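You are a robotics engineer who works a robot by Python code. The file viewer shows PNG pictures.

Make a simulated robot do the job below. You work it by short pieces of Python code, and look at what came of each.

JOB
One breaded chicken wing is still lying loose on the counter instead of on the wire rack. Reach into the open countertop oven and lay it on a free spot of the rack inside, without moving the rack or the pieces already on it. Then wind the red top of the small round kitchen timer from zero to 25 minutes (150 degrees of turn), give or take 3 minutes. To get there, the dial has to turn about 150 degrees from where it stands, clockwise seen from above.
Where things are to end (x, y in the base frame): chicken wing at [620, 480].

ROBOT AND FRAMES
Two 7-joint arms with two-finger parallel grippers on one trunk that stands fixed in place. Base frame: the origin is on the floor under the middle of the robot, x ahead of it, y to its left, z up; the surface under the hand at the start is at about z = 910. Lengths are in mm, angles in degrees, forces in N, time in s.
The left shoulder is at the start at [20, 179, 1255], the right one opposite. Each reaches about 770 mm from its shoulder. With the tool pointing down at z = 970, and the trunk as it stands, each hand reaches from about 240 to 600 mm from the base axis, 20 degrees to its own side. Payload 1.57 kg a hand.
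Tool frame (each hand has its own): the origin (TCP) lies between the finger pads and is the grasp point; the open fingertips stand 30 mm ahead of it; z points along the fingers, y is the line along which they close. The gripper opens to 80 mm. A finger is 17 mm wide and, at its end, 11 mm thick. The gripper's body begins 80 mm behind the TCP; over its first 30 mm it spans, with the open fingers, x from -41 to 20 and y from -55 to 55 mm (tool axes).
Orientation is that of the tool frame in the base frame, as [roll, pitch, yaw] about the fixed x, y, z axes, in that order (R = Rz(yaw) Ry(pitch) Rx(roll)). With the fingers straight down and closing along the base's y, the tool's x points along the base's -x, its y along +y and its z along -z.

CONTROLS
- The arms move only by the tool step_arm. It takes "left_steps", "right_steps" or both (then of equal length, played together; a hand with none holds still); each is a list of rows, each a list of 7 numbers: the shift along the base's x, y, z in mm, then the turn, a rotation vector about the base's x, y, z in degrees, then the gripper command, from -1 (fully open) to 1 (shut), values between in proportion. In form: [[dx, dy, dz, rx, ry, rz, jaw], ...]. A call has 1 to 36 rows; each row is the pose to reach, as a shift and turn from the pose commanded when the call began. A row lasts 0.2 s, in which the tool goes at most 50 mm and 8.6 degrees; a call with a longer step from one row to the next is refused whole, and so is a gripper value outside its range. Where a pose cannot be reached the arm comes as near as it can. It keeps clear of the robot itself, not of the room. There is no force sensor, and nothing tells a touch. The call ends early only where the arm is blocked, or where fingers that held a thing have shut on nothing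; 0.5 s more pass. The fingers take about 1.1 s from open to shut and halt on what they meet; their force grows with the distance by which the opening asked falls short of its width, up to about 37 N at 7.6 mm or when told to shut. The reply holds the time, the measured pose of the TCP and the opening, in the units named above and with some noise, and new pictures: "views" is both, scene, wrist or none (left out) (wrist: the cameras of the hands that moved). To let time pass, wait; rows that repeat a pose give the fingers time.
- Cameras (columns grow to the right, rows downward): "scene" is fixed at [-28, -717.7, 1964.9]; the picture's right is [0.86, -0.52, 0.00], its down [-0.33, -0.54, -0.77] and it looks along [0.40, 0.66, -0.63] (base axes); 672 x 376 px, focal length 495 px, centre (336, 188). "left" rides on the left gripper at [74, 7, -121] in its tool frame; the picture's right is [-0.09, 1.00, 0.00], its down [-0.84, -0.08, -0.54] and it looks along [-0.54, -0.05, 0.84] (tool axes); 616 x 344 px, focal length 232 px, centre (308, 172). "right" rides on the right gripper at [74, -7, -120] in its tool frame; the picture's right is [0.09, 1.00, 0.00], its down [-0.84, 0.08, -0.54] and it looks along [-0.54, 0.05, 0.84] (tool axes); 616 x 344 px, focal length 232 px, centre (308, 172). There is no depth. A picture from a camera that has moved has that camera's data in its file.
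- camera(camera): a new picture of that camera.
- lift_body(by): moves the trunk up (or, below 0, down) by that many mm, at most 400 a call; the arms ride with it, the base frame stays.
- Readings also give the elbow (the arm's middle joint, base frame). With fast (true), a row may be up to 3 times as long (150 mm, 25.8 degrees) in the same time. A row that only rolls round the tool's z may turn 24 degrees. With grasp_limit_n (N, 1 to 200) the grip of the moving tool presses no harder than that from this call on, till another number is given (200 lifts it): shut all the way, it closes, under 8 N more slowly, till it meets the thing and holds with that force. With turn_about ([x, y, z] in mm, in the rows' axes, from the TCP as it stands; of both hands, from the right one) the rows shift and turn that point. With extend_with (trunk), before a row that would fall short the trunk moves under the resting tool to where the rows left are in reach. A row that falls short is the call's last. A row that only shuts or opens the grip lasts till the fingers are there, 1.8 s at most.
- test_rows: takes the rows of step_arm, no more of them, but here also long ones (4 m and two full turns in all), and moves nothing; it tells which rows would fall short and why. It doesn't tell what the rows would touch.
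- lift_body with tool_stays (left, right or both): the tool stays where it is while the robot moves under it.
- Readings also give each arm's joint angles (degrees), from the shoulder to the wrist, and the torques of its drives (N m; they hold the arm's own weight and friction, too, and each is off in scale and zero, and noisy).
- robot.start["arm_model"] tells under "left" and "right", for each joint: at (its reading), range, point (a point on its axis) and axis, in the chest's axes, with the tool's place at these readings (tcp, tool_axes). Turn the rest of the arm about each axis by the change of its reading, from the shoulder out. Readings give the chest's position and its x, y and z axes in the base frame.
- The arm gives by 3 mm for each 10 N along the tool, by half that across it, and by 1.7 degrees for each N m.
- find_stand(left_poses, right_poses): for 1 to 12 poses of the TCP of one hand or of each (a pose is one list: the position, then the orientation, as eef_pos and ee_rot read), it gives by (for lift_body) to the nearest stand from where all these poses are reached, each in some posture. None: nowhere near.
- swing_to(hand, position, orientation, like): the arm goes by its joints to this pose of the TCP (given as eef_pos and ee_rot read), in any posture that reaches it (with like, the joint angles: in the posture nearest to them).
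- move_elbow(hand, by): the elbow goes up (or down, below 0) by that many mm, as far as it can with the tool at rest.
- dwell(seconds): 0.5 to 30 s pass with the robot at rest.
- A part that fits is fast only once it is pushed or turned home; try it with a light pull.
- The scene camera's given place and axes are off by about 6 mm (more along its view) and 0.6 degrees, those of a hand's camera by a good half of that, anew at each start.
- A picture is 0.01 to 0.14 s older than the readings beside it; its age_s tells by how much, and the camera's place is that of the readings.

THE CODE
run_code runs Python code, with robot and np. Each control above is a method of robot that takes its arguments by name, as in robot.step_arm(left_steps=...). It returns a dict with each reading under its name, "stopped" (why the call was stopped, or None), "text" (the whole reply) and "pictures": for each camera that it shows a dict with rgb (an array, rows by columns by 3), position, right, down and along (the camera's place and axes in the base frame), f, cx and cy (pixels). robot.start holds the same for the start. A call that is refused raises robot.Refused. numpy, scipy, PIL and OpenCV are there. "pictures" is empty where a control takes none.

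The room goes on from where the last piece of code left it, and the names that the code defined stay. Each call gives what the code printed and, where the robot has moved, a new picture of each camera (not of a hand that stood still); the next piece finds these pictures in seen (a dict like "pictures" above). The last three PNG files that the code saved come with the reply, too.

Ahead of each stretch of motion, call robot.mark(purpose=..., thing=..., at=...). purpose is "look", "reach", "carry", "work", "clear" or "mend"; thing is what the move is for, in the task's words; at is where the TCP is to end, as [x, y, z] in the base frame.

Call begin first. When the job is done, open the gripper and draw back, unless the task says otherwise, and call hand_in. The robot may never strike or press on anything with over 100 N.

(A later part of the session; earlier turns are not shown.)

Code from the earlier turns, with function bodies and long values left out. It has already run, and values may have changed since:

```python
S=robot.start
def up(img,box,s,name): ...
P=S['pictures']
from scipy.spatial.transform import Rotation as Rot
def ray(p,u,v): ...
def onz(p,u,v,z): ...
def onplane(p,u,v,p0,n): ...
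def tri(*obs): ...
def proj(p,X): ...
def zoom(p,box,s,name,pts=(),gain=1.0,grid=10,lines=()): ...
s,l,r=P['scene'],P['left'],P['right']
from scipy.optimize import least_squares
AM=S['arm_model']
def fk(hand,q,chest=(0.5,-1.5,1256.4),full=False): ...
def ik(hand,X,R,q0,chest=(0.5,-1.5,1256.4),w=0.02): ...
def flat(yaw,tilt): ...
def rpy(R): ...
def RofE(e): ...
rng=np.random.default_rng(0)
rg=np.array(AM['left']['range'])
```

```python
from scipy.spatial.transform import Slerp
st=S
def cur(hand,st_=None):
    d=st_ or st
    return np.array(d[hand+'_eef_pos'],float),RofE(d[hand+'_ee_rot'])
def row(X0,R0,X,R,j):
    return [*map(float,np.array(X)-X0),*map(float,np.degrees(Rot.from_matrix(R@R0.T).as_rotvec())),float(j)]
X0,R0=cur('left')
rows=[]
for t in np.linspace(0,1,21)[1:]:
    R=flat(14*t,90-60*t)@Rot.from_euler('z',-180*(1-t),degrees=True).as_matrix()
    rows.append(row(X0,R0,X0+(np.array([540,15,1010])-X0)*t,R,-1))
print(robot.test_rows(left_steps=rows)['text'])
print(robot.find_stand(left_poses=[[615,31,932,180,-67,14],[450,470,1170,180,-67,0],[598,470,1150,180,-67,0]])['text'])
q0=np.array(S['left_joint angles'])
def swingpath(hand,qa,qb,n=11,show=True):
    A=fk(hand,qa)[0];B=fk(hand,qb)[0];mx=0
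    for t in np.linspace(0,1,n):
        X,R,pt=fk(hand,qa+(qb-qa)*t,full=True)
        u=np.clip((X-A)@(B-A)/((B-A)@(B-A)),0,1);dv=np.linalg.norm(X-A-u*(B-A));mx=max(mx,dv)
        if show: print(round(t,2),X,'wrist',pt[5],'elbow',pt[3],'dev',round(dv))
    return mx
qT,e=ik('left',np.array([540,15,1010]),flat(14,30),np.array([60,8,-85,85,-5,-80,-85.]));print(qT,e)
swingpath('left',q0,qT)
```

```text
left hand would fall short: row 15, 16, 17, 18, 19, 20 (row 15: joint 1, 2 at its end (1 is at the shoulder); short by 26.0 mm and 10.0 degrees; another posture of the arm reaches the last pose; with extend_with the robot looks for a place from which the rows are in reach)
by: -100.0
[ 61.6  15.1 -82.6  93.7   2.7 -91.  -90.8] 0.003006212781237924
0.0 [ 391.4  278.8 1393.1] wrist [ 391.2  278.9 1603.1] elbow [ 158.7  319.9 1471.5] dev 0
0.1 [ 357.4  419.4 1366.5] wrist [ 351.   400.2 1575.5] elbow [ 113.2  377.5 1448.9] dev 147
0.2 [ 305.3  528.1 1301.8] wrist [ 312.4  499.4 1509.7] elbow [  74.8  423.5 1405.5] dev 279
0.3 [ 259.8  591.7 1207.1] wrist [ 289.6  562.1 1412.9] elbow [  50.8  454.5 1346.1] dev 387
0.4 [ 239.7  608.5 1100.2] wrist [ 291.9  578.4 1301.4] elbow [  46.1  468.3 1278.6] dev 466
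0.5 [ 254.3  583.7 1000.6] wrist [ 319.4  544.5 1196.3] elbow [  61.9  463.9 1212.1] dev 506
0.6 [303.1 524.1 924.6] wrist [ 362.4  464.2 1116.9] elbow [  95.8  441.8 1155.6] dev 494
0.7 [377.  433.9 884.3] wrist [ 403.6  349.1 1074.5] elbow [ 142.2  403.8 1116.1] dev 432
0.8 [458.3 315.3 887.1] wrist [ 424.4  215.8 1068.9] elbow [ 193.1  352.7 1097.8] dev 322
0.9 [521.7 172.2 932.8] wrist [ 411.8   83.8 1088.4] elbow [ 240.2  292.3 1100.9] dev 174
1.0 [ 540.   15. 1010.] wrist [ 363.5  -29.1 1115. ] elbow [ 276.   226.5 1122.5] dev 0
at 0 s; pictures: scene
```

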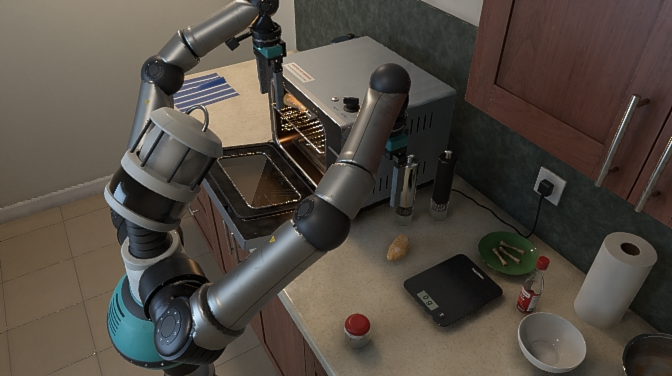

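```python
def elbow_at(hand,X,R,sw,dz=0):
    sg=1 if hand=='left' else -1
    sh=np.array([20.5,sg*179.2-1.5,1256.4+dz]);W=np.array(X)-210*R[:,2]
    m=AM[hand];a=np.linalg.norm(np.subtract(m['point'][3],m['point'][1]));b=np.linalg.norm(np.subtract(m['point'][5],m['point'][3]))
    d=np.linalg.norm(W-sh);n=(W-sh)/d;c=(a*a-b*b+d*d)/(2*d);h=np.sqrt(max(a*a-c*c,0))
    dn=np.array([0,0,-1.]);dn-=n*(dn@n);dn/=np.linalg.norm(dn);o=sg*np.cross(n,dn)
    return sh+n*c+h*(dn*np.cos(np.radians(sw))+o*np.sin(np.radians(sw)))
def ik_sw(hand,X,R,sw,q0,dz=0):
    E=elbow_at(hand,X,R,sw,dz);ch=(0.5,-1.5,1256.4+dz)
    def f(q):
        x,r,pt=fk(hand,q,ch,True)
        return np.r_[x-X,3*np.degrees(Rot.from_matrix(r@R.T).as_rotvec()),.3*(pt[3]-E)]
    o=least_squares(f,q0,method='lm');return o.x,E,np.linalg.norm(o.fun)
for dz in(0,):
  for nm,X,R in [('pre',[550,15,990],flat(14,25)),('grasp',[615,31,932],flat(14,23)),('mid',[480,150,1150],flat(0,23)),('mid2',[470,300,1170],flat(0,23)),('front',[460,470,1170],flat(0,23)),('front10',[460,450,1170],flat(10,23)),('place',[598,470,1150],flat(0,23)),('place10',[598,470,1150],flat(10,23))]:
    print(nm,dz);q=np.array([40,10,-20,80,0,-60,-140.])
    for sw in (20,40,60,80,100,120):
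        q,E,e=ik_sw('left',np.array(X),R,sw,q,dz);print('  ',sw,q,E,round(e,1))
```

```text
pre 0
   20 [  28.7   -1.2  -42.9   88.6  -35.6  -74.1 -121.8] [ 178.3  152.1 1011.4] 0.0
   40 [  39.1    7.3  -58.3   88.6  -24.5  -81.3 -109. ] [ 216.   190.8 1039.2] 0.0
   60 [ 51.6  12.6 -75.4  88.6 -12.1 -85.9 -95.3] [ 252.3  214.5 1081.8] 0.0
   80 [ 65.3  13.9 -93.4  88.6   0.9 -87.3 -80.9] [ 282.8  220.4 1134. ] 0.0
   100 [  78.8   11.  -111.2   88.6   13.9  -85.5  -66.5] [ 303.8  207.7 1189.6] 0.0
   120 [  90.5    4.4 -127.6   88.6   26.1  -80.5  -52.9] [ 312.7  178.  1241.9] 0.0
grasp 0
   20 [  34.9   -5.   -38.6   60.9  -42.2  -54.4 -110.2] [ 203.8  135.  1032.4] 0.0
   40 [  42.     1.6  -55.9   60.9  -30.5  -60.7 -100.2] [ 227.6  162.7 1050.3] 0.0
   60 [ 50.9   5.8 -74.   60.9 -18.4 -65.  -89.5] [ 252.2  179.9 1077.8] 0.0
   80 [ 60.6   6.9 -92.5  60.9  -5.9 -67.2 -78.3] [ 274.6  184.7 1111.5] 0.0
   100 [  70.1    4.9 -111.    60.9    6.8  -67.2  -67. ] [ 292.   176.5 1147.4] 0.0
   120 [  78.5    0.1 -128.9   60.9   19.3  -64.8  -55.8] [ 302.4  156.1 1181. ] 0.0
mid 0
   20 [  24.9   15.3  -15.1  134.7    0.9  -90.4 -158.7] [ 164.5  247.5 1011.5] 0.0
   40 [  31.9   31.9  -27.1  134.7    7.1  -89.1 -139.7] [ 176.1  320.8 1054.1] 0.0
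   60 [  45.3   46.4  -44.8  134.7   12.6  -85.8 -121. ] [ 187.7  374.9 1119.4] 0.0
   80 [  69.7   55.8  -73.1  134.7   16.8  -81.  -102.5] [ 197.9  403.2 1199.5] 0.0
   100 [ 101.5   55.5 -108.7  134.7   19.2  -75.1  -84.1] [ 205.6  402.4 1284.7] 0.0
   120 [ 125.2   45.7 -136.4  134.7   19.6  -68.7  -65.2] [ 209.9  372.6 1364.8] 0.0
mid2 0
   20 [  19.2   28.1   15.4  131.2   30.2  -85.1 -172.3] [ 129.6  321.6 1026.3] 0.0
   40 [  14.7   45.3    8.5  131.2   34.5  -75.  -156.2] [  98.8  387.7 1068.3] 0.0
   60 [  12.3   62.8    0.8  131.2   35.7  -64.2 -139.9] [  76.4  436.9 1132.8] 0.0
   80 [  19.5   80.2  -15.7  131.2   33.3  -53.5 -121.8] [  65.1  463.4 1211.8] 0.0
   100 [ -22.7   99.1   17.3  131.2   25.8  -44.1 -100.1] [  66.3  463.9 1296. ] 0.0
   120 [-14.2 116.5  -0.4 131.2  12.2 -37.9 -72.9] [  79.8  438.5 1375. ] 0.0
front 0
   20 [  15.6   40.6   36.7  106.2   54.7  -76.3 -195.2] [  98.8  380.1 1060.2] 0.0
   40 [   2.6   53.3   33.4  106.2   62.8  -62.1 -186.1] [  51.6  420.4 1096. ] 0.0
   60 [ -14.6   66.1   35.6  106.2   69.3  -47.  -177.9] [  16.8  450.6 1150.9] 0.0
   80 [ -50.5   77.2   57.1  106.2   74.2  -31.3 -169.7] [  -1.5  466.9 1218.2] 0.0
   100 [-126.9   77.8  119.4  106.2   75.5  -15.3 -158.8] [  -1.   467.5 1289.9] 0.0
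   120 [-165.7   67.   143.8  106.2  -24.4   -2.7  -47.3] [  18.3  452.3 1357.2] 0.0
front10 0
   20 [  15.5   36.4   32.2  116.1   38.7  -77.8 -181.4] [ 103.8  362.6 1045.5] 0.0
   40 [   4.1   50.6   28.4  116.1   44.1  -66.2 -167.6] [  57.9  411.1 1084. ] 0.0
   60 [ -10.7   65.    29.5  116.1   46.7  -53.7 -153.5] [  24.2  447.4 1143.1] 0.0
   80 [ -43.9   78.1   49.7  116.1   45.   -41.  -136.9] [   6.6  467.  1215.5] 0.0
   100 [-133.8   78.8  126.9  116.1   35.6  -29.5 -113.7] [   7.3  467.7 1292.5] 0.0
   120 [-170.    65.9  150.1  116.1   11.4  -22.1  -76.3] [  26.2  449.3 1364.9] 0.0
place 0
   20 [  41.3   39.4   11.    73.3   48.2  -59.8 -202. ] [ 187.6  366.8 1108.4] 0.0
   40 [  40.4   50.9   -4.8   73.3   58.8  -49.9 -193.1] [ 162.4  402.  1133.4] 0.0
   60 [  45.9   61.9  -25.7   73.3   69.   -38.8 -185.3] [ 144.5  428.8 1171.6] 0.0
   80 [  65.2   70.4  -59.9   73.3   79.6  -26.9 -179.1] [ 136.   443.8 1218.6] 0.0
   100 [ 100.6   71.5 -109.9   73.3   93.3  -14.6 -177. ] [ 138.   445.4 1268.6] 0.0
   120 [ 124.2   64.1 -148.3   73.3  152.6   -3.4 -220.8] [ 150.2  433.2 1315.5] 0.0
place10 0
   20 [  39.5   36.5   10.    79.8   32.9  -59.2 -187.1] [ 188.9  355.  1095.8] 0.0
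   40 [  38.8   48.8   -5.3   79.8   40.5  -51.2 -174.1] [ 163.7  395.2 1123.1] 0.0
   60 [  44.5   60.7  -25.8   79.8   46.4  -42.1 -160.9] [ 146.   425.6 1164.9] 0.0
   80 [  64.5   69.9  -59.9   79.8   49.6  -32.2 -146.2] [ 137.9  442.7 1216.2] 0.0
   100 [ 101.7   70.9 -110.8   79.8   47.3  -22.1 -126.9] [ 140.2  444.2 1270.8] 0.0
   120 [ 125.9   62.9 -148.9   79.8   29.4  -13.5  -92.4] [ 152.9  430.2 1322.2] 0.0
at 0 s; pictures: none, as the robot has not moved
```

```python
for X,R,sw in [([450,260,1190],flat(12,35),65),([450,200,1180],flat(12,35),70),([450,160,1160],flat(12,35),70),([460,220,1200],flat(12,28),70)]:
    qT,E,e=ik_sw('left',np.array(X),R,sw,np.array([30,55,-30,130,20,-70,-120.]));print(X,qT,E,e)
    swingpath('left',q0,qT)
```

```text
[450, 260, 1190] [  53.5   62.3  -34.4  134.2   40.5  -95.5 -119.5] [ 154.8  428.  1186.2] 0.019189300606237508
0.0 [ 391.4  278.8 1393.1] wrist [ 391.2  278.9 1603.1] elbow [ 158.7  319.9 1471.5] dev 0
0.1 [ 365.8  360.7 1383.1] wrist [ 357.8  337.6 1591.7] elbow [ 120.4  358.  1464. ] dev 86
0.2 [ 336.6  429.5 1358.9] wrist [ 327.8  388.6 1564.7] elbow [  85.5  391.8 1444.8] dev 164
0.3 [ 311.7  480.8 1321.8] wrist [ 304.5  427.  1524.7] elbow [  57.3  420.5 1415.4] dev 227
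0.4 [ 298.2  511.9 1276.3] wrist [ 290.6  448.5 1476.3] elbow [  38.7  443.  1378.3] dev 269
0.5 [ 300.6  521.5 1228.8] wrist [ 286.5  450.4 1425.9] elbow [  31.4  458.8 1336.8] dev 286
0.6 [ 319.8  509.2 1186.9] wrist [ 290.4  432.1 1380. ] elbow [  36.4  467.3 1294.4] dev 276
0.7 [ 352.7  475.1 1157.8] wrist [ 297.7  395.3 1344.1] elbow [  53.1  468.4 1255. ] dev 238
0.8 [ 392.4  420.2 1147.4] wrist [ 302.4  344.2 1321.3] elbow [  80.2  462.  1222.1] dev 175
0.9 [ 428.6  347.  1158.6] wrist [ 298.5  284.8 1311.2] elbow [ 115.2  448.4 1198.6] dev 95
1.0 [ 450.  260. 1190.] wrist [ 281.7  224.2 1310.4] elbow [ 154.8  428.  1186.2] dev 0
[450, 200, 1180] [  67.1   54.4  -53.2  135.5   36.6 -101.9 -108.4] [ 200.4  401.2 1198.9] 0.022789643114956397
0.0 [ 391.4  278.8 1393.1] wrist [ 391.2  278.9 1603.1] elbow [ 158.7  319.9 1471.5] dev 0
0.1 [ 358.1  372.  1382.6] wrist [ 352.8  347.9 1591.1] elbow [ 115.   361.7 1463.3] dev 100
0.2 [ 320.2  447.4 1352.6] wrist [ 319.1  407.3 1558.8] elbow [  76.2  398.2 1440.4] dev 188
0.3 [ 289.4  499.7 1305.8] wrist [ 295.3  449.9 1509.7] elbow [  47.   428.2 1405.2] dev 259
0.4 [ 275.1  526.2 1249.3] wrist [ 285.2  469.6 1451.2] elbow [  30.9  450.5 1361.7] dev 308
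0.5 [ 282.2  526.7 1193. ] wrist [ 288.8  463.1 1393. ] elbow [  30.   464.2 1314.8] dev 329
0.6 [ 310.   501.9 1147.1] wrist [ 301.6  430.6 1344.4] elbow [  44.5  468.9 1270.1] dev 317
0.7 [ 352.4  453.6 1120.3] wrist [ 315.5  376.  1311.9] elbow [  72.7  464.6 1232.6] dev 273
0.8 [ 398.8  383.9 1117.7] wrist [ 321.1  306.9 1297. ] elbow [ 111.2  451.4 1206.7] dev 200
0.9 [ 435.8  297.2 1139.6] wrist [ 310.9  232.8 1295.6] elbow [ 155.5  429.9 1195.1] dev 106
1.0 [ 450.  200. 1180.] wrist [ 281.7  164.2 1300.4] elbow [ 200.4  401.1 1198.9] dev 0
[450, 160, 1160] [  67.6   46.4  -59.3  134.9   30.6 -106.5 -103.9] [ 227.8  371.9 1186.5] 0.023846903975208375
0.0 [ 391.4  278.8 1393.1] wrist [ 391.2  278.9 1603.1] elbow [ 158.7  319.9 1471.5] dev 0
0.1 [ 355.1  379.5 1378.6] wrist [ 352.8  355.6 1587.3] elbow [ 114.2  365.  1460.7] dev 108
0.2 [ 313.4  459.  1342.1] wrist [ 319.4  420.5 1548.4] elbow [  75.1  403.7 1433.9] dev 203
0.3 [ 280.   511.2 1287.1] wrist [ 297.3  464.9 1491.2] elbow [  46.9  434.5 1394. ] dev 279
0.4 [ 265.8  534.  1222.6] wrist [ 290.7  482.  1424.5] elbow [  33.5  456.  1345.6] dev 332
0.5 [ 275.5  528.1 1160.2] wrist [ 299.1  468.4 1360.2] elbow [  36.8  467.3 1294.6] dev 354
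0.6 [ 307.6  495.2 1111.3] wrist [ 316.4  425.3 1309.2] elbow [  56.7  467.9 1247.3] dev 341
0.7 [ 354.7  437.7 1085. ] wrist [ 332.4  358.7 1278.3] elbow [  90.6  457.8 1209.4] dev 293
0.8 [ 404.1  358.7 1086.1] wrist [ 336.2  278.3 1267.9] elbow [ 134.1  437.8 1185.3] dev 214
0.9 [ 440.5  263.4 1113.7] wrist [ 319.8  196.1 1271.8] elbow [ 181.9  408.6 1177.6] dev 113
1.0 [ 450.  160. 1160.] wrist [ 281.7  124.2 1280.4] elbow [ 227.9  371.9 1186.5] dev 0
[460, 220, 1200] [  64.1   58.1  -50.   136.4   30.8  -96.8 -111. ] [ 183.5  413.4 1197.5] 0.022606070619553924
0.0 [ 391.4  278.8 1393.1] wrist [ 391.2  278.9 1603.1] elbow [ 158.7  319.9 1471.5] dev 0
0.1 [ 361.4  370.9 1383.1] wrist [ 354.4  344.  1591.2] elbow [ 116.5  360.1 1464. ] dev 97
0.2 [ 326.4  447.1 1355.7] wrist [ 321.9  400.4 1560.4] elbow [  78.5  395.5 1442.8] dev 184
0.3 [ 297.3  501.8 1312.8] wrist [ 298.2  441.6 1514. ] elbow [  49.2  425.  1410. ] dev 255
0.4 [ 283.5  532.3 1260.6] wrist [ 286.6  461.9 1458.4] elbow [  31.9  447.5 1369. ] dev 305
0.5 [ 290.2  537.7 1207.7] wrist [ 287.3  458.  1402. ] elbow [  28.5  462.2 1324.1] dev 328
0.6 [ 317.4  518.  1164. ] wrist [ 296.8  429.7 1353.4] elbow [  39.5  468.7 1280.3] dev 318
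0.7 [ 359.9  473.6 1138.1] wrist [ 308.2  380.5 1319. ] elbow [  63.8  466.7 1242.3] dev 276
0.8 [ 407.1  406.2 1135.7] wrist [ 313.1  316.7 1300.8] elbow [  98.5  456.5 1214.2] dev 204
0.9 [ 445.2  319.4 1158. ] wrist [ 304.4  247.2 1296. ] elbow [ 140.   438.5 1198.8] dev 109
1.0 [ 460.  220. 1200.] wrist [ 278.6  181.4 1298.6] elbow [ 183.5  413.4 1197.6] dev 0
at 0 s; pictures: none, as the robot has not moved
```

```python
for X in ([420,330,1190],[420,370,1190],[420,400,1190],[440,400,1190],[440,430,1190],[400,360,1170]):
  for tl in (28,40):
    for sw in (50,65):
        qT,E,e=ik_sw('left',np.array(X),flat(12,tl),sw,np.array([10,55,0,130,30,-70,-140.]))
        print(X,tl,sw,qT,E,round(swingpath('left',q0,qT,show=False)))
```

```text
[420, 330, 1190] 28 50 [  12.9   57.6   11.9  139.5   36.4  -88.5 -138.5] [  81.2  426.7 1115.4] 178
[420, 330, 1190] 28 65 [   6.7   71.    11.1  139.5   39.2  -79.6 -127. ] [  58.5  454.7 1170.3] 163
[420, 330, 1190] 40 50 [  28.5   60.4    2.5  132.5   48.4  -99.5 -138.2] [ 113.5  431.4 1144.3] 194
[420, 330, 1190] 40 65 [  29.4   73.6   -5.4  132.5   54.1  -88.5 -129.3] [  86.6  456.3 1196.4] 186
[420, 370, 1190] 28 50 [   3.6   59.    23.4  134.7   41.4  -81.7 -144.4] [  55.2  433.1 1118. ] 131
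[420, 370, 1190] 28 65 [ -10.5   71.1   29.3  134.7   43.7  -72.1 -133.7] [  30.   457.6 1171.9] 104
[420, 370, 1190] 40 50 [  19.3   63.1   13.1  127.9   51.8  -93.8 -144.6] [  88.1  440.3 1146.5] 155
[420, 370, 1190] 40 65 [  10.7   75.8   13.6  127.9   57.2  -82.5 -136.6] [  59.7  461.6 1197.6] 131
[420, 400, 1190] 28 50 [  -2.    59.6   30.4  130.4   45.2  -77.3 -149.3] [  40.3  436.2 1120.8] 102
[420, 400, 1190] 28 65 [ -19.8   70.5   39.4  130.4   47.4  -67.1 -139.1] [  14.   458.2 1173.6] 69
[420, 400, 1190] 40 50 [  13.2   64.5   20.   123.7   54.2  -90.  -149.7] [  72.9  444.7 1149. ] 128
[420, 400, 1190] 40 65 [  -1.8   76.3   26.3  123.7   59.7  -78.6 -142.2] [  44.1  463.6 1199. ] 94
[440, 400, 1190] 28 50 [   4.8   60.1   23.   126.7   43.4  -76.6 -149.3] [  57.9  435.6 1123.4] 126
[440, 400, 1190] 28 65 [  -8.8   71.8   27.9  126.7   46.   -66.9 -139. ] [  33.2  458.5 1175.2] 97
[440, 400, 1190] 40 50 [  20.6   64.    12.1  119.9   52.4  -89.1 -150.2] [  89.4  442.  1151.7] 154
[440, 400, 1190] 40 65 [  13.4   76.3   10.6  119.9   58.3  -78.1 -142.5] [  62.4  461.8 1200.6] 132
[440, 430, 1190] 28 50 [   0.7   60.9   28.4  122.    47.1  -72.7 -154.3] [  47.1  438.8 1127.1] 101
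[440, 430, 1190] 28 65 [ -16.    71.8   35.8  122.    49.9  -62.6 -144.6] [  21.7  459.4 1177.6] 68
[440, 430, 1190] 40 50 [  16.3   65.5   17.2  115.2   54.8  -85.8 -155.2] [  78.2  446.1 1155.2] 132
[440, 430, 1190] 40 65 [   4.1   77.1   20.   115.2   61.   -74.7 -148.1] [  51.   463.7 1202.8] 102
[400, 360, 1170] 28 50 [  -4.6   55.7   27.9  140.1   38.9  -81.3 -143.8] [  33.2  425.7 1101.8] 125
[400, 360, 1170] 28 65 [ -19.4   67.4   34.7  140.1   40.1  -72.  -132.3] [  10.2  452.8 1157.3] 101
[400, 360, 1170] 40 50 [   9.6   60.9   19.8  134.    50.1  -93.9 -143.2] [  69.1  436.8 1129.5] 142
[400, 360, 1170] 40 65 [  -3.4   73.3   24.9  134.    54.6  -82.7 -134.5] [  41.9  460.  1182.7] 113
at 0 s; pictures: none, as the robot has not moved
```

```python
X=np.array([440,400,1190.]);R=flat(12,28)
qT,E,e=ik_sw('left',X,R,52,np.array([10,55,0,130,30,-70,-140.]))
swingpath('left',q0,qT)
mx=max(fk('left',q0+(qT-q0)*t)[0][0] for t in np.linspace(0,1,30))
assert mx<470
robot.mark(purpose='reach',thing='chicken wing',at=[615,31,932])
st=robot.swing_to(hand='left',position=X.tolist(),orientation=rpy(R).tolist(),like=qT.tolist())
print(st['text'])
```

```text
0.0 [ 391.4  278.8 1393.1] wrist [ 391.2  278.9 1603.1] elbow [ 158.7  319.9 1471.5] dev 0
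0.1 [ 387.9  339.4 1372.6] wrist [ 374.5  326.7 1581.8] elbow [ 136.9  356.7 1456.4] dev 44
0.2 [ 382.3  392.6 1346.7] wrist [ 357.   367.4 1553.6] elbow [ 115.2  389.4 1434.7] dev 79
0.3 [ 377.   436.1 1316.4] wrist [ 339.9  399.5 1519.8] elbow [  94.8  417.2 1407. ] dev 105
0.4 [ 374.5  468.1 1283.6] wrist [ 323.9  422.  1482.1] elbow [  76.7  439.6 1374. ] dev 120
0.5 [ 376.3  487.6 1250.7] wrist [ 309.7  434.3 1442.6] elbow [  61.9  456.  1336.7] dev 123
0.6 [ 383.3  493.9 1220.7] wrist [ 297.4  436.4 1403.5] elbow [  51.1  465.9 1296.2] dev 114
0.7 [ 395.3  487.  1196.7] wrist [ 286.9  428.9 1366.9] elbow [  44.7  469.2 1253.9] dev 98
0.8 [ 410.7  467.8 1181.8] wrist [ 277.6  412.7 1334.7] elbow [  43.2  465.8 1211.1] dev 74
0.9 [ 426.8  437.9 1179. ] wrist [ 268.6  389.6 1308.3] elbow [  46.4  455.8 1169.3] dev 42
1.0 [ 440.  400. 1190.] wrist [ 258.6  361.4 1288.6] elbow [  54.2  439.3 1129.8] dev 0
clock: 3.5
left_eef_pos: [440.2, 399.0, 1190.0]
left_ee_rot: [-179.9, -61.9, 11.8]
left_width: 80.0
left_joint angles: [-8.7, 72.5, 27.5, 126.8, 45.9, -66.7, -138.3]
left_joint torques: [5.77, 9.8, 6.36, 0.77, -0.46, 0.79, 0.0]
left_elbow: [33.1, 461.6, 1175.6]
right_eef_pos: [445.6, -111.0, 1358.3]
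right_ee_rot: [180.0, 0.0, -180.0]
right_width: 80.0
right_joint angles: [131.2, 15.9, -102.2, 49.3, -58.7, 115.2, -143.7]
right_joint torques: [12.02, -0.57, 3.54, -2.55, 0.0, 0.02, 0.02]
right_elbow: [238.1, -230.1, 1438.7]
trunk travel left (down, up): [-309.0, 261.0]
chest position: [0.5, -1.5, 1256.2]
chest axes: [[1.0, 0.0, 0.0], [0.0, 1.0, 0.0], [0.0, 0.0, 1.0]]
at 4 s; pictures: scene, left
```

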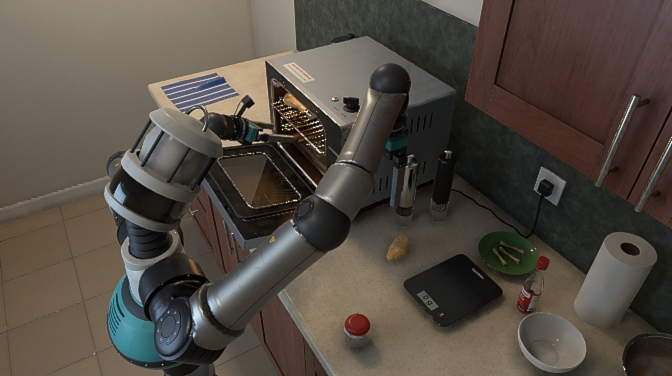

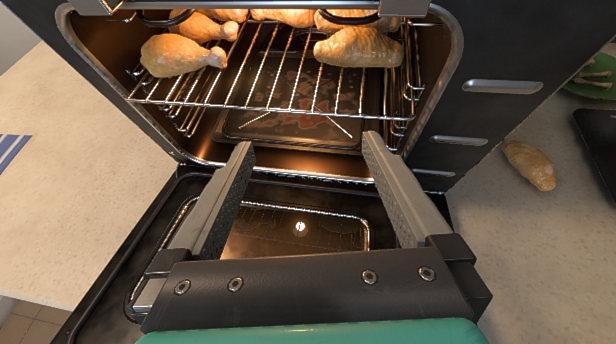

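```python
l1=seen['left'];s1=seen['scene']
print(l1['position'])
zoom(l1,(100,0,460,140),5,'a.png',pts=proj(l1,[[620,480,1128],[620,480,1142],[543.5,314,1128.5],[545.7,641.4,1128]]))
zoom(l1,(485,125,575,205),12,'b.png',gain=1.2,pts=proj(l1,[[599,28,917],[626.8,29.5,935.7],[672.7,46.1,940.3]]))
zoom(s1,(190,50,350,190),7,'c.png',gain=1.4,pts=proj(s1,[l1['position'],st['left_eef_pos']]))
```

```text
[ 371.6  379.3 1312.4]
at 4 s; pictures: a.png, b.png, c.png
```

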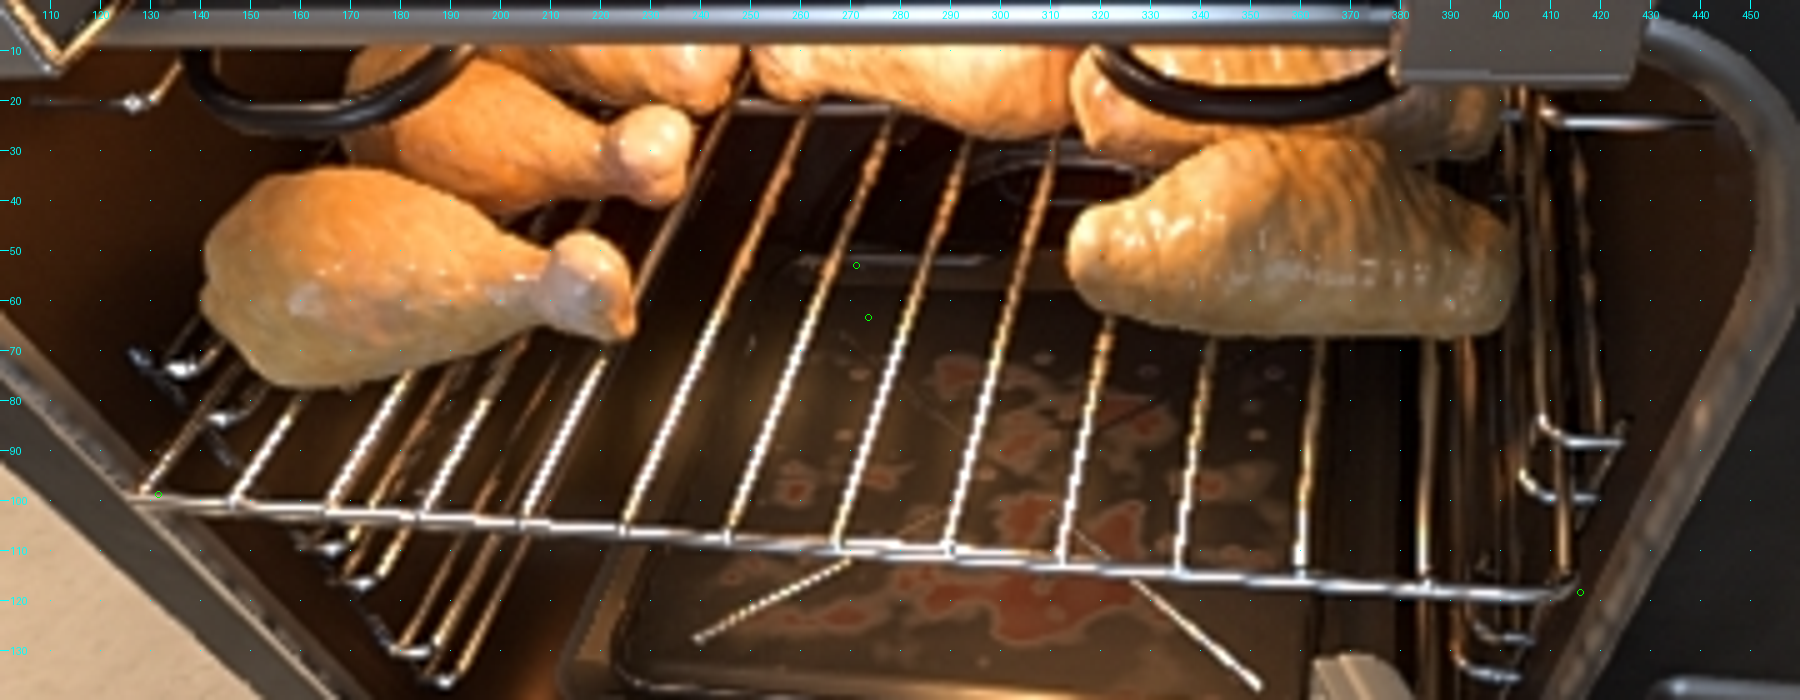

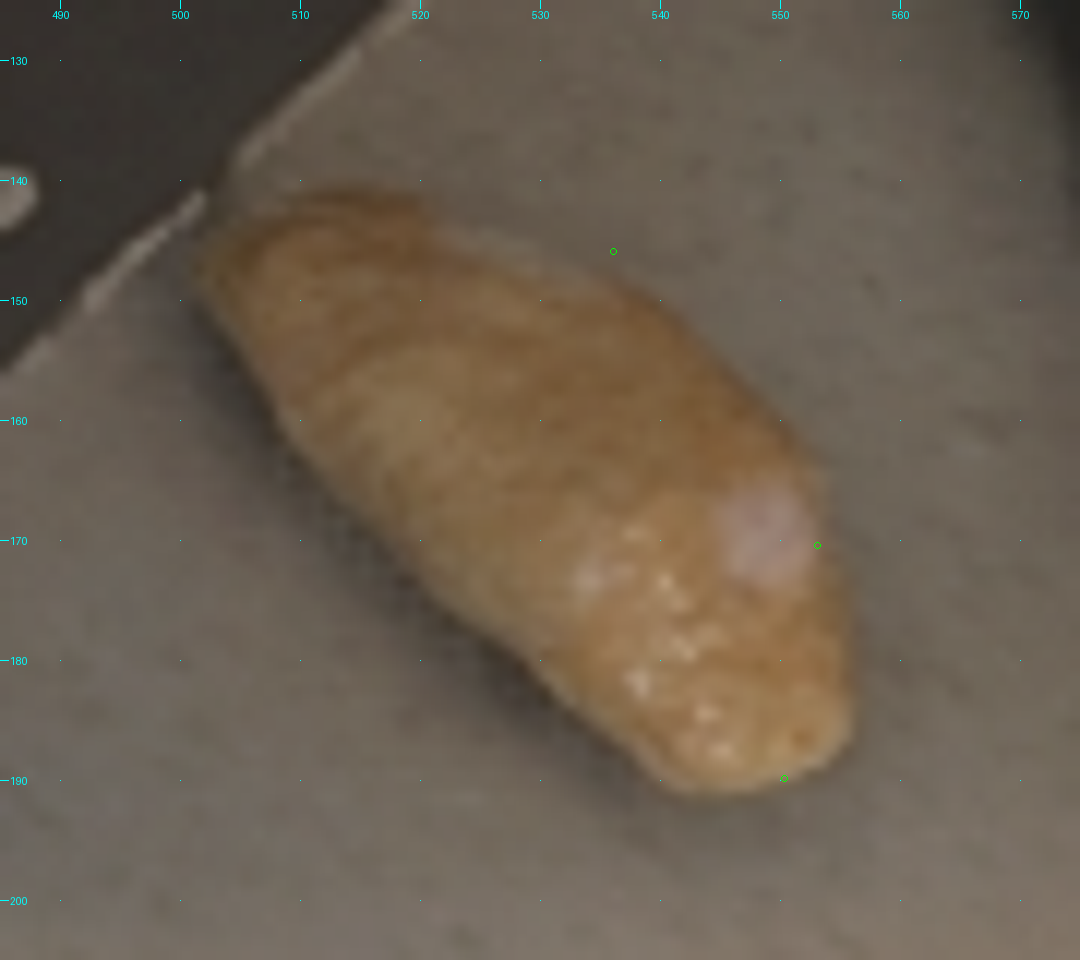

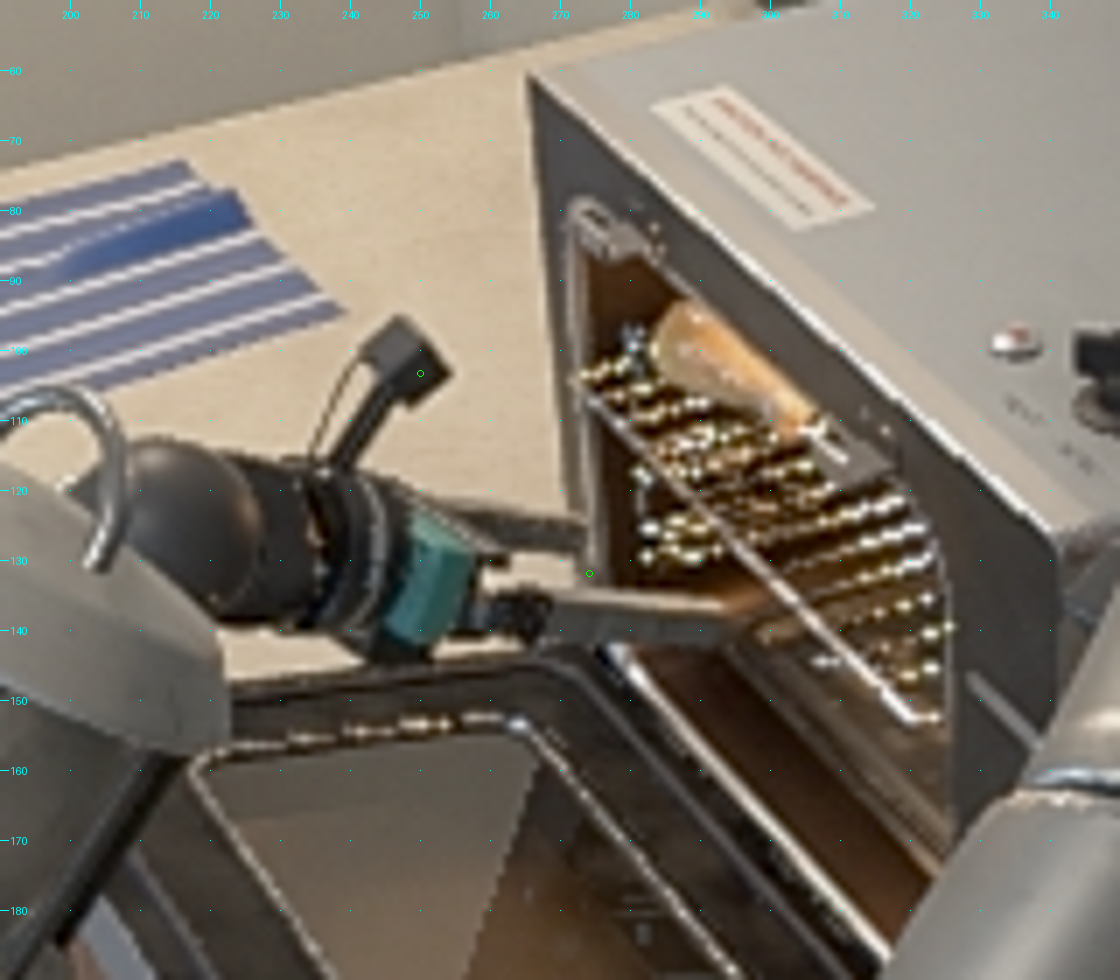

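```python
obs={
'w1':[('l',346,159.5),('l1',385,117.5)],'w2':[('l',359.3,158.5),('l1',360,116)],'w6':[('l',412.5,154),('l1',267.5,109.5)],
'w8':[('l',440,152),('l1',224.5,106)],'w9':[('l',453.5,151),('l1',204,104.5)],'w12':[('l',495,148),('l1',146,100.5)],
'rfr':[('s',320.5,153),('l',333,160.3),('r',545,165),('l1',412,119)],
'spot':[('s',396.8,249.5),('r',356.2,145),('l1',549,169.5)],
'otr':[('s',341,126.5),('l',272,217.5),('r',560,221.5)],
'otl':[('s',265.3,60.5),('l',610,195)],
'timer':[('s',357.5,324.5),('l',122.3,78),('r',297.3,27.5)],
'disp':[('s',427.2,300),('l',165,153.3),('r',287.5,126)],
'lab1':[('s',315,79.3),('l',449.5,241)],'lab2':[('s',294,62),('l',541,235)],'lab3':[('s',304,83),('l',453.5,222)],'lab4':[('s',283,65),('l',552.5,215.5)],
'slot1':[('l',299.8,178),('r',526,178.5),('l1',502,86)],'slot2':[('l',301,157.2),('r',495.5,155.7),('l1',459,140)],'slot3':[('l',301.5,141.8),('r',471.5,138.5),('l1',434,172.5)],
}
cams={'s':(s,'scene'),'l':(l,'left'),'r':(r,'right'),'l1':(l1,'left')}
def corr(p,c):
    B=np.stack([p['right'],p['down'],p['along']],1);B2=B@Rot.from_rotvec(np.radians(c[3:])).as_matrix()
    return dict(p,position=np.array(p['position'])+B@c[:3],right=B2[:,0],down=B2[:,1],along=B2[:,2])
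def BA():
    names=list(obs);X0=np.array([tri(*[(cams[c][0],u,v) for c,u,v in obs[n]])[0] for n in names])
    def un(x): return dict(scene=x[:6],left=x[6:12],right=x[12:18])
    def f(x):
        C=un(x);cc={k:corr(p,C[m]) for k,(p,m) in cams.items()};Xs=x[18:].reshape(-1,3);res=[]
        for n,X in zip(names,Xs):
            for c,u,v in obs[n]: res+=list((proj(cc[c],X)-[u,v])/0.7)
        return np.r_[res,C['scene']/[4,4,7,.4,.4,.4],C['left']/[2,2,3.5,.25,.25,.25],C['right']/[2,2,3.5,.25,.25,.25]]
    o=least_squares(f,np.r_[np.zeros(18),X0.ravel()],loss='soft_l1')
    print('rms',np.sqrt(np.mean(o.fun**2)),{k:np.round(v,2).tolist() for k,v in un(o.x).items()})
    for n,X in zip(names,o.x[18:].reshape(-1,3)): print(n,X)
    return un(o.x)
C=BA()
L1=corr(l1,C['left']);L0=corr(l,C['left']);SS=corr(s,C['scene']);R0c=corr(r,C['right'])
print('wires',np.array([onz(L1,u,v,1128) for u,v in [(312,112.5),(289.5,111),(267.5,109.5),(245.5,107.5),(224.5,106),(322,64),(311,27),(294,28),(278,22),(261,23)]]))
print('right piece end',onz(L1,313.5,50,1143),onz(L1,314,18,1143),'left bone',onz(L1,227,62,1140),onz(L1,225,52,1146),onz(L1,239,30,1143),'back',onz(L1,300,27.5,1135),onz(L1,270,19,1135))
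print('top rim',[onplane(L1,u,8.5,[550,0,0],[1,0,0]) for u in (200,260,320)])
print('loops',[onz(L1,u,v,1205) for u,v in [(194,10),(160,25),(320,10),(355,22)]])
zoom(L1,(400,60,616,200),7,'a.png',gain=1.3)
```

```text
rms 0.310446898782834 {'scene': [0.15, 0.82, 1.04, -0.02, 0.05, -0.15], 'left': [0.88, -0.17, -2.78, 0.0, 0.16, 0.01], 'right': [0.29, -0.45, 1.42, -0.06, 0.01, -0.05]}
w1 [ 543.8  341.4 1128.2]
w2 [ 543.9  366.7 1127.9]
w6 [ 543.   466.9 1129.3]
w8 [ 542.4  516.8 1131.1]
w9 [ 541.9  541.2 1131.9]
w12 [ 542.1  615.9 1132.2]
rfr [ 544.5  315.  1127.5]
spot [628.5  29.3 935. ]
otr [ 552.   214.1 1266.4]
otl [ 553.8  686.2 1264.9]
timer [ 384.3 -138.6  958.1]
disp [ 595.9 -149.6  924.1]
lab1 [ 626.1  485.2 1267.3]
lab2 [ 626.7  625.1 1266.5]
lab3 [ 586.4  482.8 1265.4]
lab4 [ 587.2  625.6 1264.7]
slot1 [ 552.7  253.  1165.8]
slot2 [ 551.6  253.4 1091.4]
slot3 [ 551.4  252.3 1016.4]
wires [[ 544.1  417.5 1128. ]
 [ 544.1  442.4 1128. ]
 [ 544.2  467.5 1128. ]
 [ 545.   493.6 1128. ]
 [ 545.2  519.1 1128. ]
 [ 624.5  417.4 1128. ]
 [ 703.7  443.7 1128. ]
 [ 700.8  467.9 1128. ]
 [ 715.5  494.9 1128. ]
 [ 712.6  520.4 1128. ]]
right piece end [ 629.2  427.9 1143. ] [ 698.   437.7 1143. ] left bone [ 605.8  532.3 1140. ] [ 616.3  536.1 1146. ] [ 668.2  535.4 1143. ] back [ 689.7  456.3 1135. ] [ 710.1  504.2 1135. ]
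top rim [array([ 550. ,  499.1, 1227.2]), array([ 550. ,  450.7, 1227.1]), array([ 550.,  406., 1227.])]
loops [array([ 592.7,  534.9, 1205. ]), array([ 567.1,  558.4, 1205. ]), array([ 592.6,  412.7, 1205. ]), array([ 574.2,  381. , 1205. ])]
at 4 s; pictures: a.png
```

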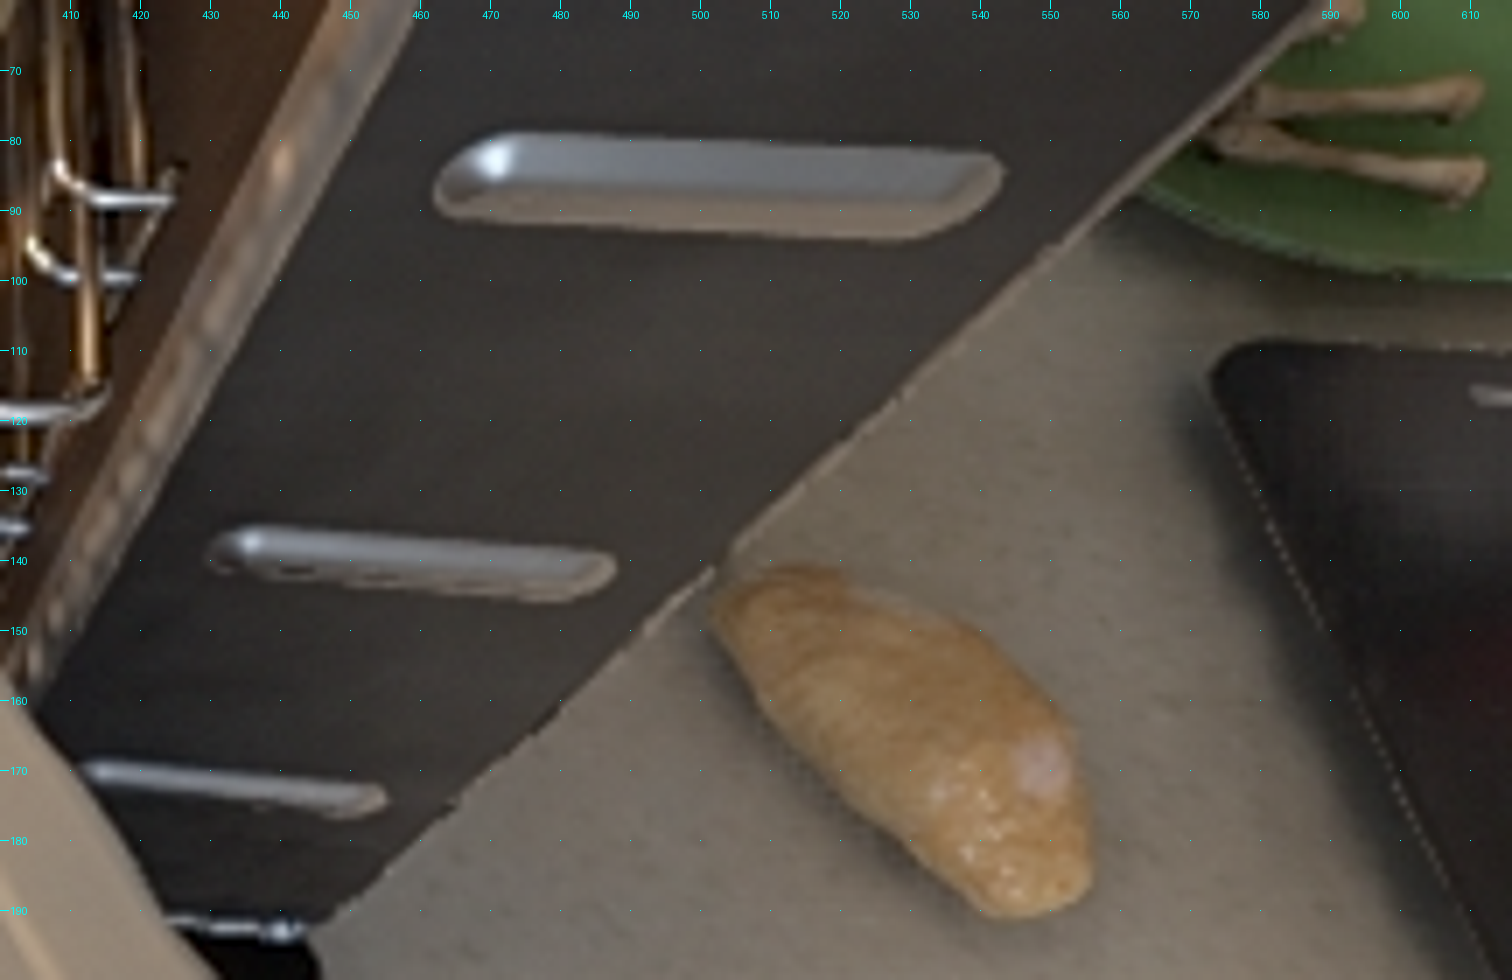

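```python
for yy in (212,):
    print('scene',[onplane(SS,u,v,[0,yy,0],[0,1,0]) for u,v in [(245,240),(244.5,249.5),(268,235.5)]])
    print('right',[onplane(R0c,u,v,[0,yy,0],[0,1,0]) for u,v in [(439,123),(463,80),(510,0)]])
print('left-edge',[onplane(SS,u,v,[0,686,0],[0,1,0]) for u,v in [(268,142),(223,147.5)]],[onplane(L0,u,v,[0,686,0],[0,1,0]) for u,v in [(476,113),(529,0)]])
zoom(SS,(190,160,320,280),8,'a.png',gain=1.5)
zoom(R0c,(420,0,616,140),6,'b.png',gain=1.5)
zoom(L1,(0,130,616,344),3,'c.png',gain=1.5,grid=20)
```

```text
scene [array([ 250.2,  212. , 1010.4]), array([244.6, 212. , 976.6]), array([316.6, 212. , 993.5])]
right [array([546.5, 212. , 946.1]), array([444.5, 212. , 965.9]), array([311.7, 212. , 997.5])]
left-edge [array([534.3, 686. , 953.5]), array([367.4, 686. , 988.6])] [array([542.5, 686. , 956.1]), array([ 319.5,  686. , 1001.1])]
at 4 s; pictures: a.png, b.png, c.png
```

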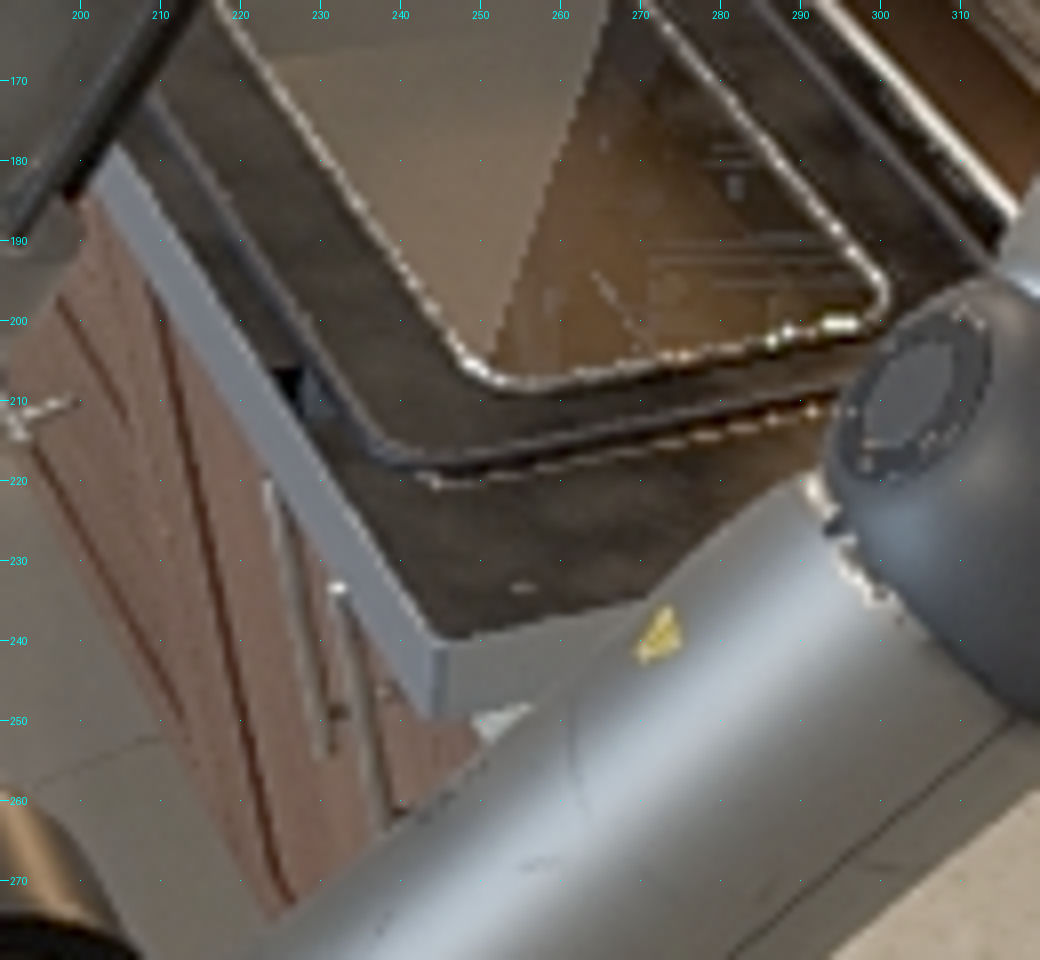

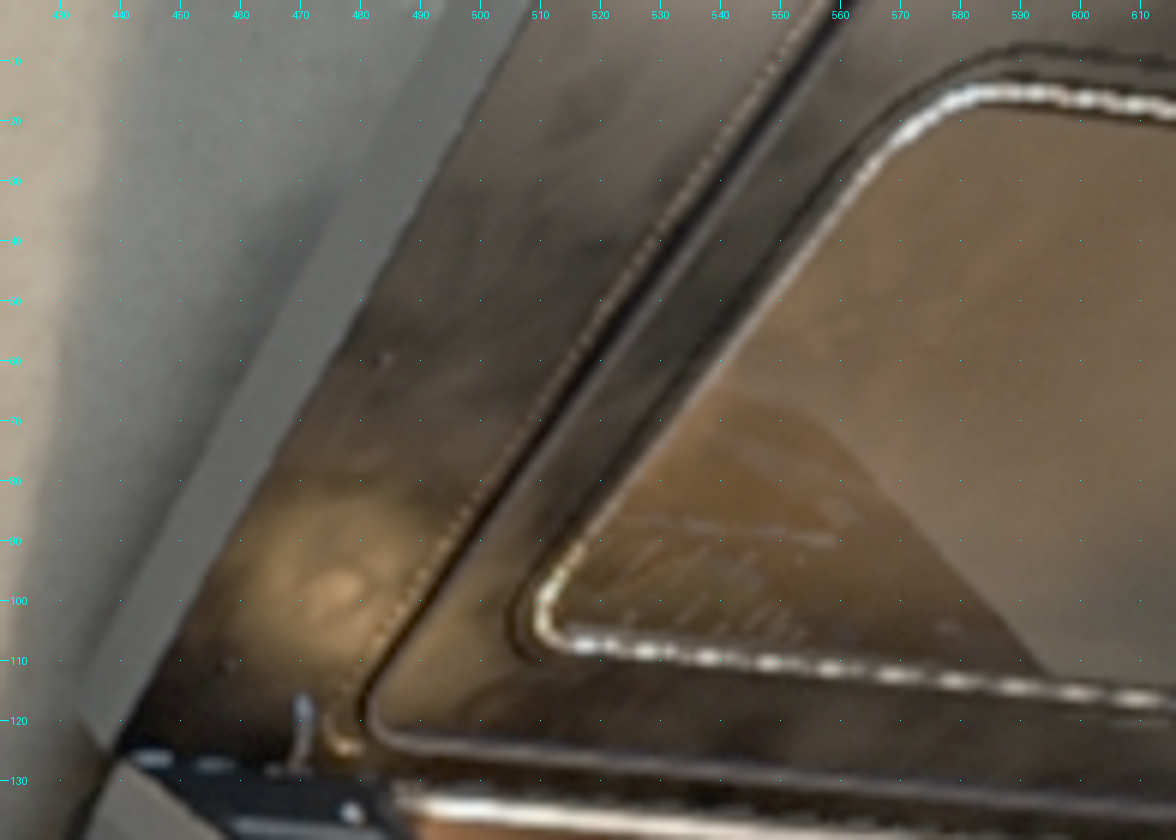

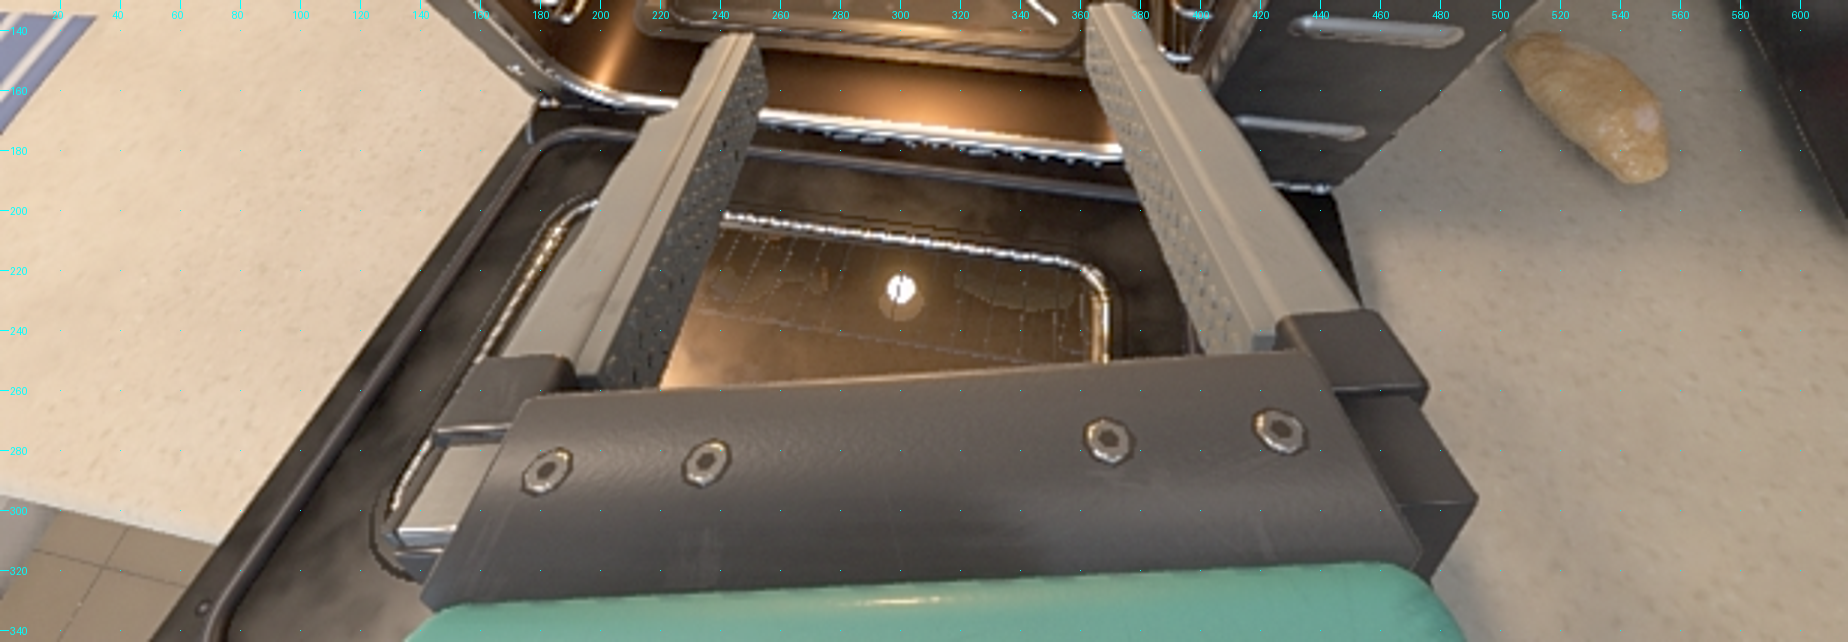

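```python
from scipy.interpolate import PchipInterpolator
def path(hand,vias,jaw,step=40,rstep=7,start=None,nmin=2):
    X0,R0=start or cur(hand)
    Xs=np.array([X0]+[v[0] for v in vias],float);Rs=Rot.from_matrix([R0]+[v[1] for v in vias])
    seg=np.maximum(np.linalg.norm(np.diff(Xs,axis=0),axis=1)/step,np.degrees((Rs[1:]*Rs[:-1].inv()).magnitude())/rstep)
    T=np.r_[0,np.cumsum(seg)];f=PchipInterpolator(T,Xs);g=Slerp(T,Rs)
    n=max(nmin,int(np.ceil(T[-1]+1.5)))
    w=np.ones(n);w[0]=.5;w[-1]=.35
    if n>3:w[-2]=.75
    ts=np.minimum(np.cumsum(w)/w.sum()*T[-1],T[-1])
    js=np.full(n,jaw) if np.isscalar(jaw) else np.interp(ts,T,jaw)
    return [row(X0,R0,f(t),g(t).as_matrix(),j) for t,j in zip(ts,js)]
def brief(h):
    print(st['stopped'],{k:st[h+'_'+k] for k in('eef_pos','ee_rot','width','joint angles','joint torques','elbow')},st['chest position'])
rows=path('left',[([470,240,1160],flat(13,27)),([505,100,1095],flat(14,26)),([560,22,990],flat(15,25)),([615,31,934],flat(15,24))],-1)
print(len(rows),robot.test_rows(left_steps=rows)['text'])
for sw in (30,45,60,75): print(sw,elbow_at('left',[505,100,1095],flat(14,26),sw))
rows=path('left',[([470,240,1160],flat(13,27)),([505,100,1095],flat(14,26))],-1)
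st=robot.step_arm(left_steps=rows);brief('left')
```

```text
16 every row is in reach
30 [ 193.3  229.3 1026. ]
45 [ 218.   269.9 1061.2]
60 [ 240.7  299.5 1107.1]
75 [ 259.8  316.1 1160.5]
None {'eef_pos': [503.3, 101.0, 1098.3], 'ee_rot': [179.7, -63.9, 14.5], 'width': 80.0, 'joint angles': [43.1, 23.2, -50.8, 119.2, -9.2, -99.2, -119.6], 'joint torques': [11.25, -1.1, 4.96, 3.24, -0.77, 0.57, 0.06], 'elbow': [221.6, 272.1, 1063.2]} [-0.4, -0.2, 1255.4]
at 6 s; pictures: scene, left
```

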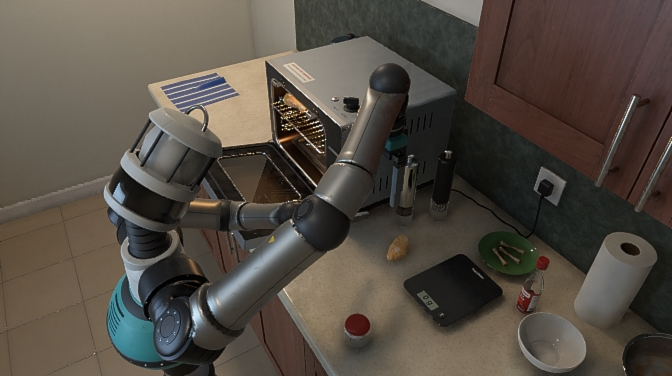

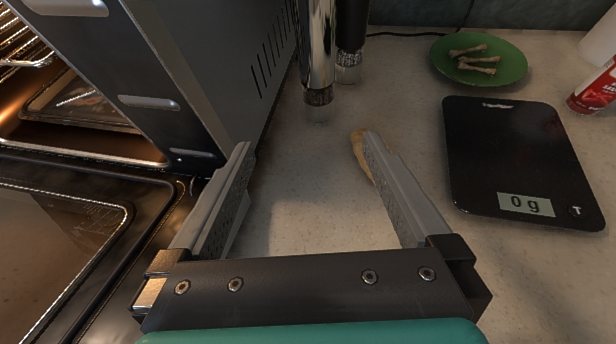

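```python
s2=seen['scene'];l2=seen['left']
t=robot.camera(camera='scene');print(t['text'])
X,R,pt=fk('left',np.array(st['left_joint angles']),st['chest position'],True)
print(X,pt)
zoom(s2,(160,130,330,280),7,'a.png',gain=1.5,pts=proj(SS,pt[3:]))
d=np.abs(np.asarray(s2['rgb']).astype(float)-np.asarray(s['rgb']).astype(float))*4
zoom(dict(rgb=d),(160,130,330,280),7,'b.png')
e,w=pt[3],pt[5]
for t_ in np.linspace(0,.6,7):
    p=e+(w-e)*t_;print(p,np.hypot(p[0]-250,p[2]-1011) if p[0]<260 else (p[2]-(1011-(p[0]-250)*.21))*.98)
```

```text
taken
[ 503.9  100.6 1096.7] [[  19.6  113.  1255.4]
 [  19.6  179.  1255.4]
 [  74.5  213.4 1196.7]
 [ 221.4  273.5 1065.9]
 [ 270.2  203.4 1096. ]
 [ 321.1   54.6 1189.2]
 [ 369.    66.7 1165. ]]
[ 221.4  273.5 1065.9] 61.870150192133835
[ 231.4  251.6 1078.2] 69.74013058528713
[ 241.4  229.7 1090.5] 80.01526852497035
[ 251.3  207.9 1102.9] 91.8922610126003
[ 261.3  186.  1115.2] 104.45866506118264
[ 271.3  164.1 1127.6] 118.5977282177292
[ 281.2  142.2 1139.9] 132.73679137427575
at 6 s; pictures: a.png, b.png
```

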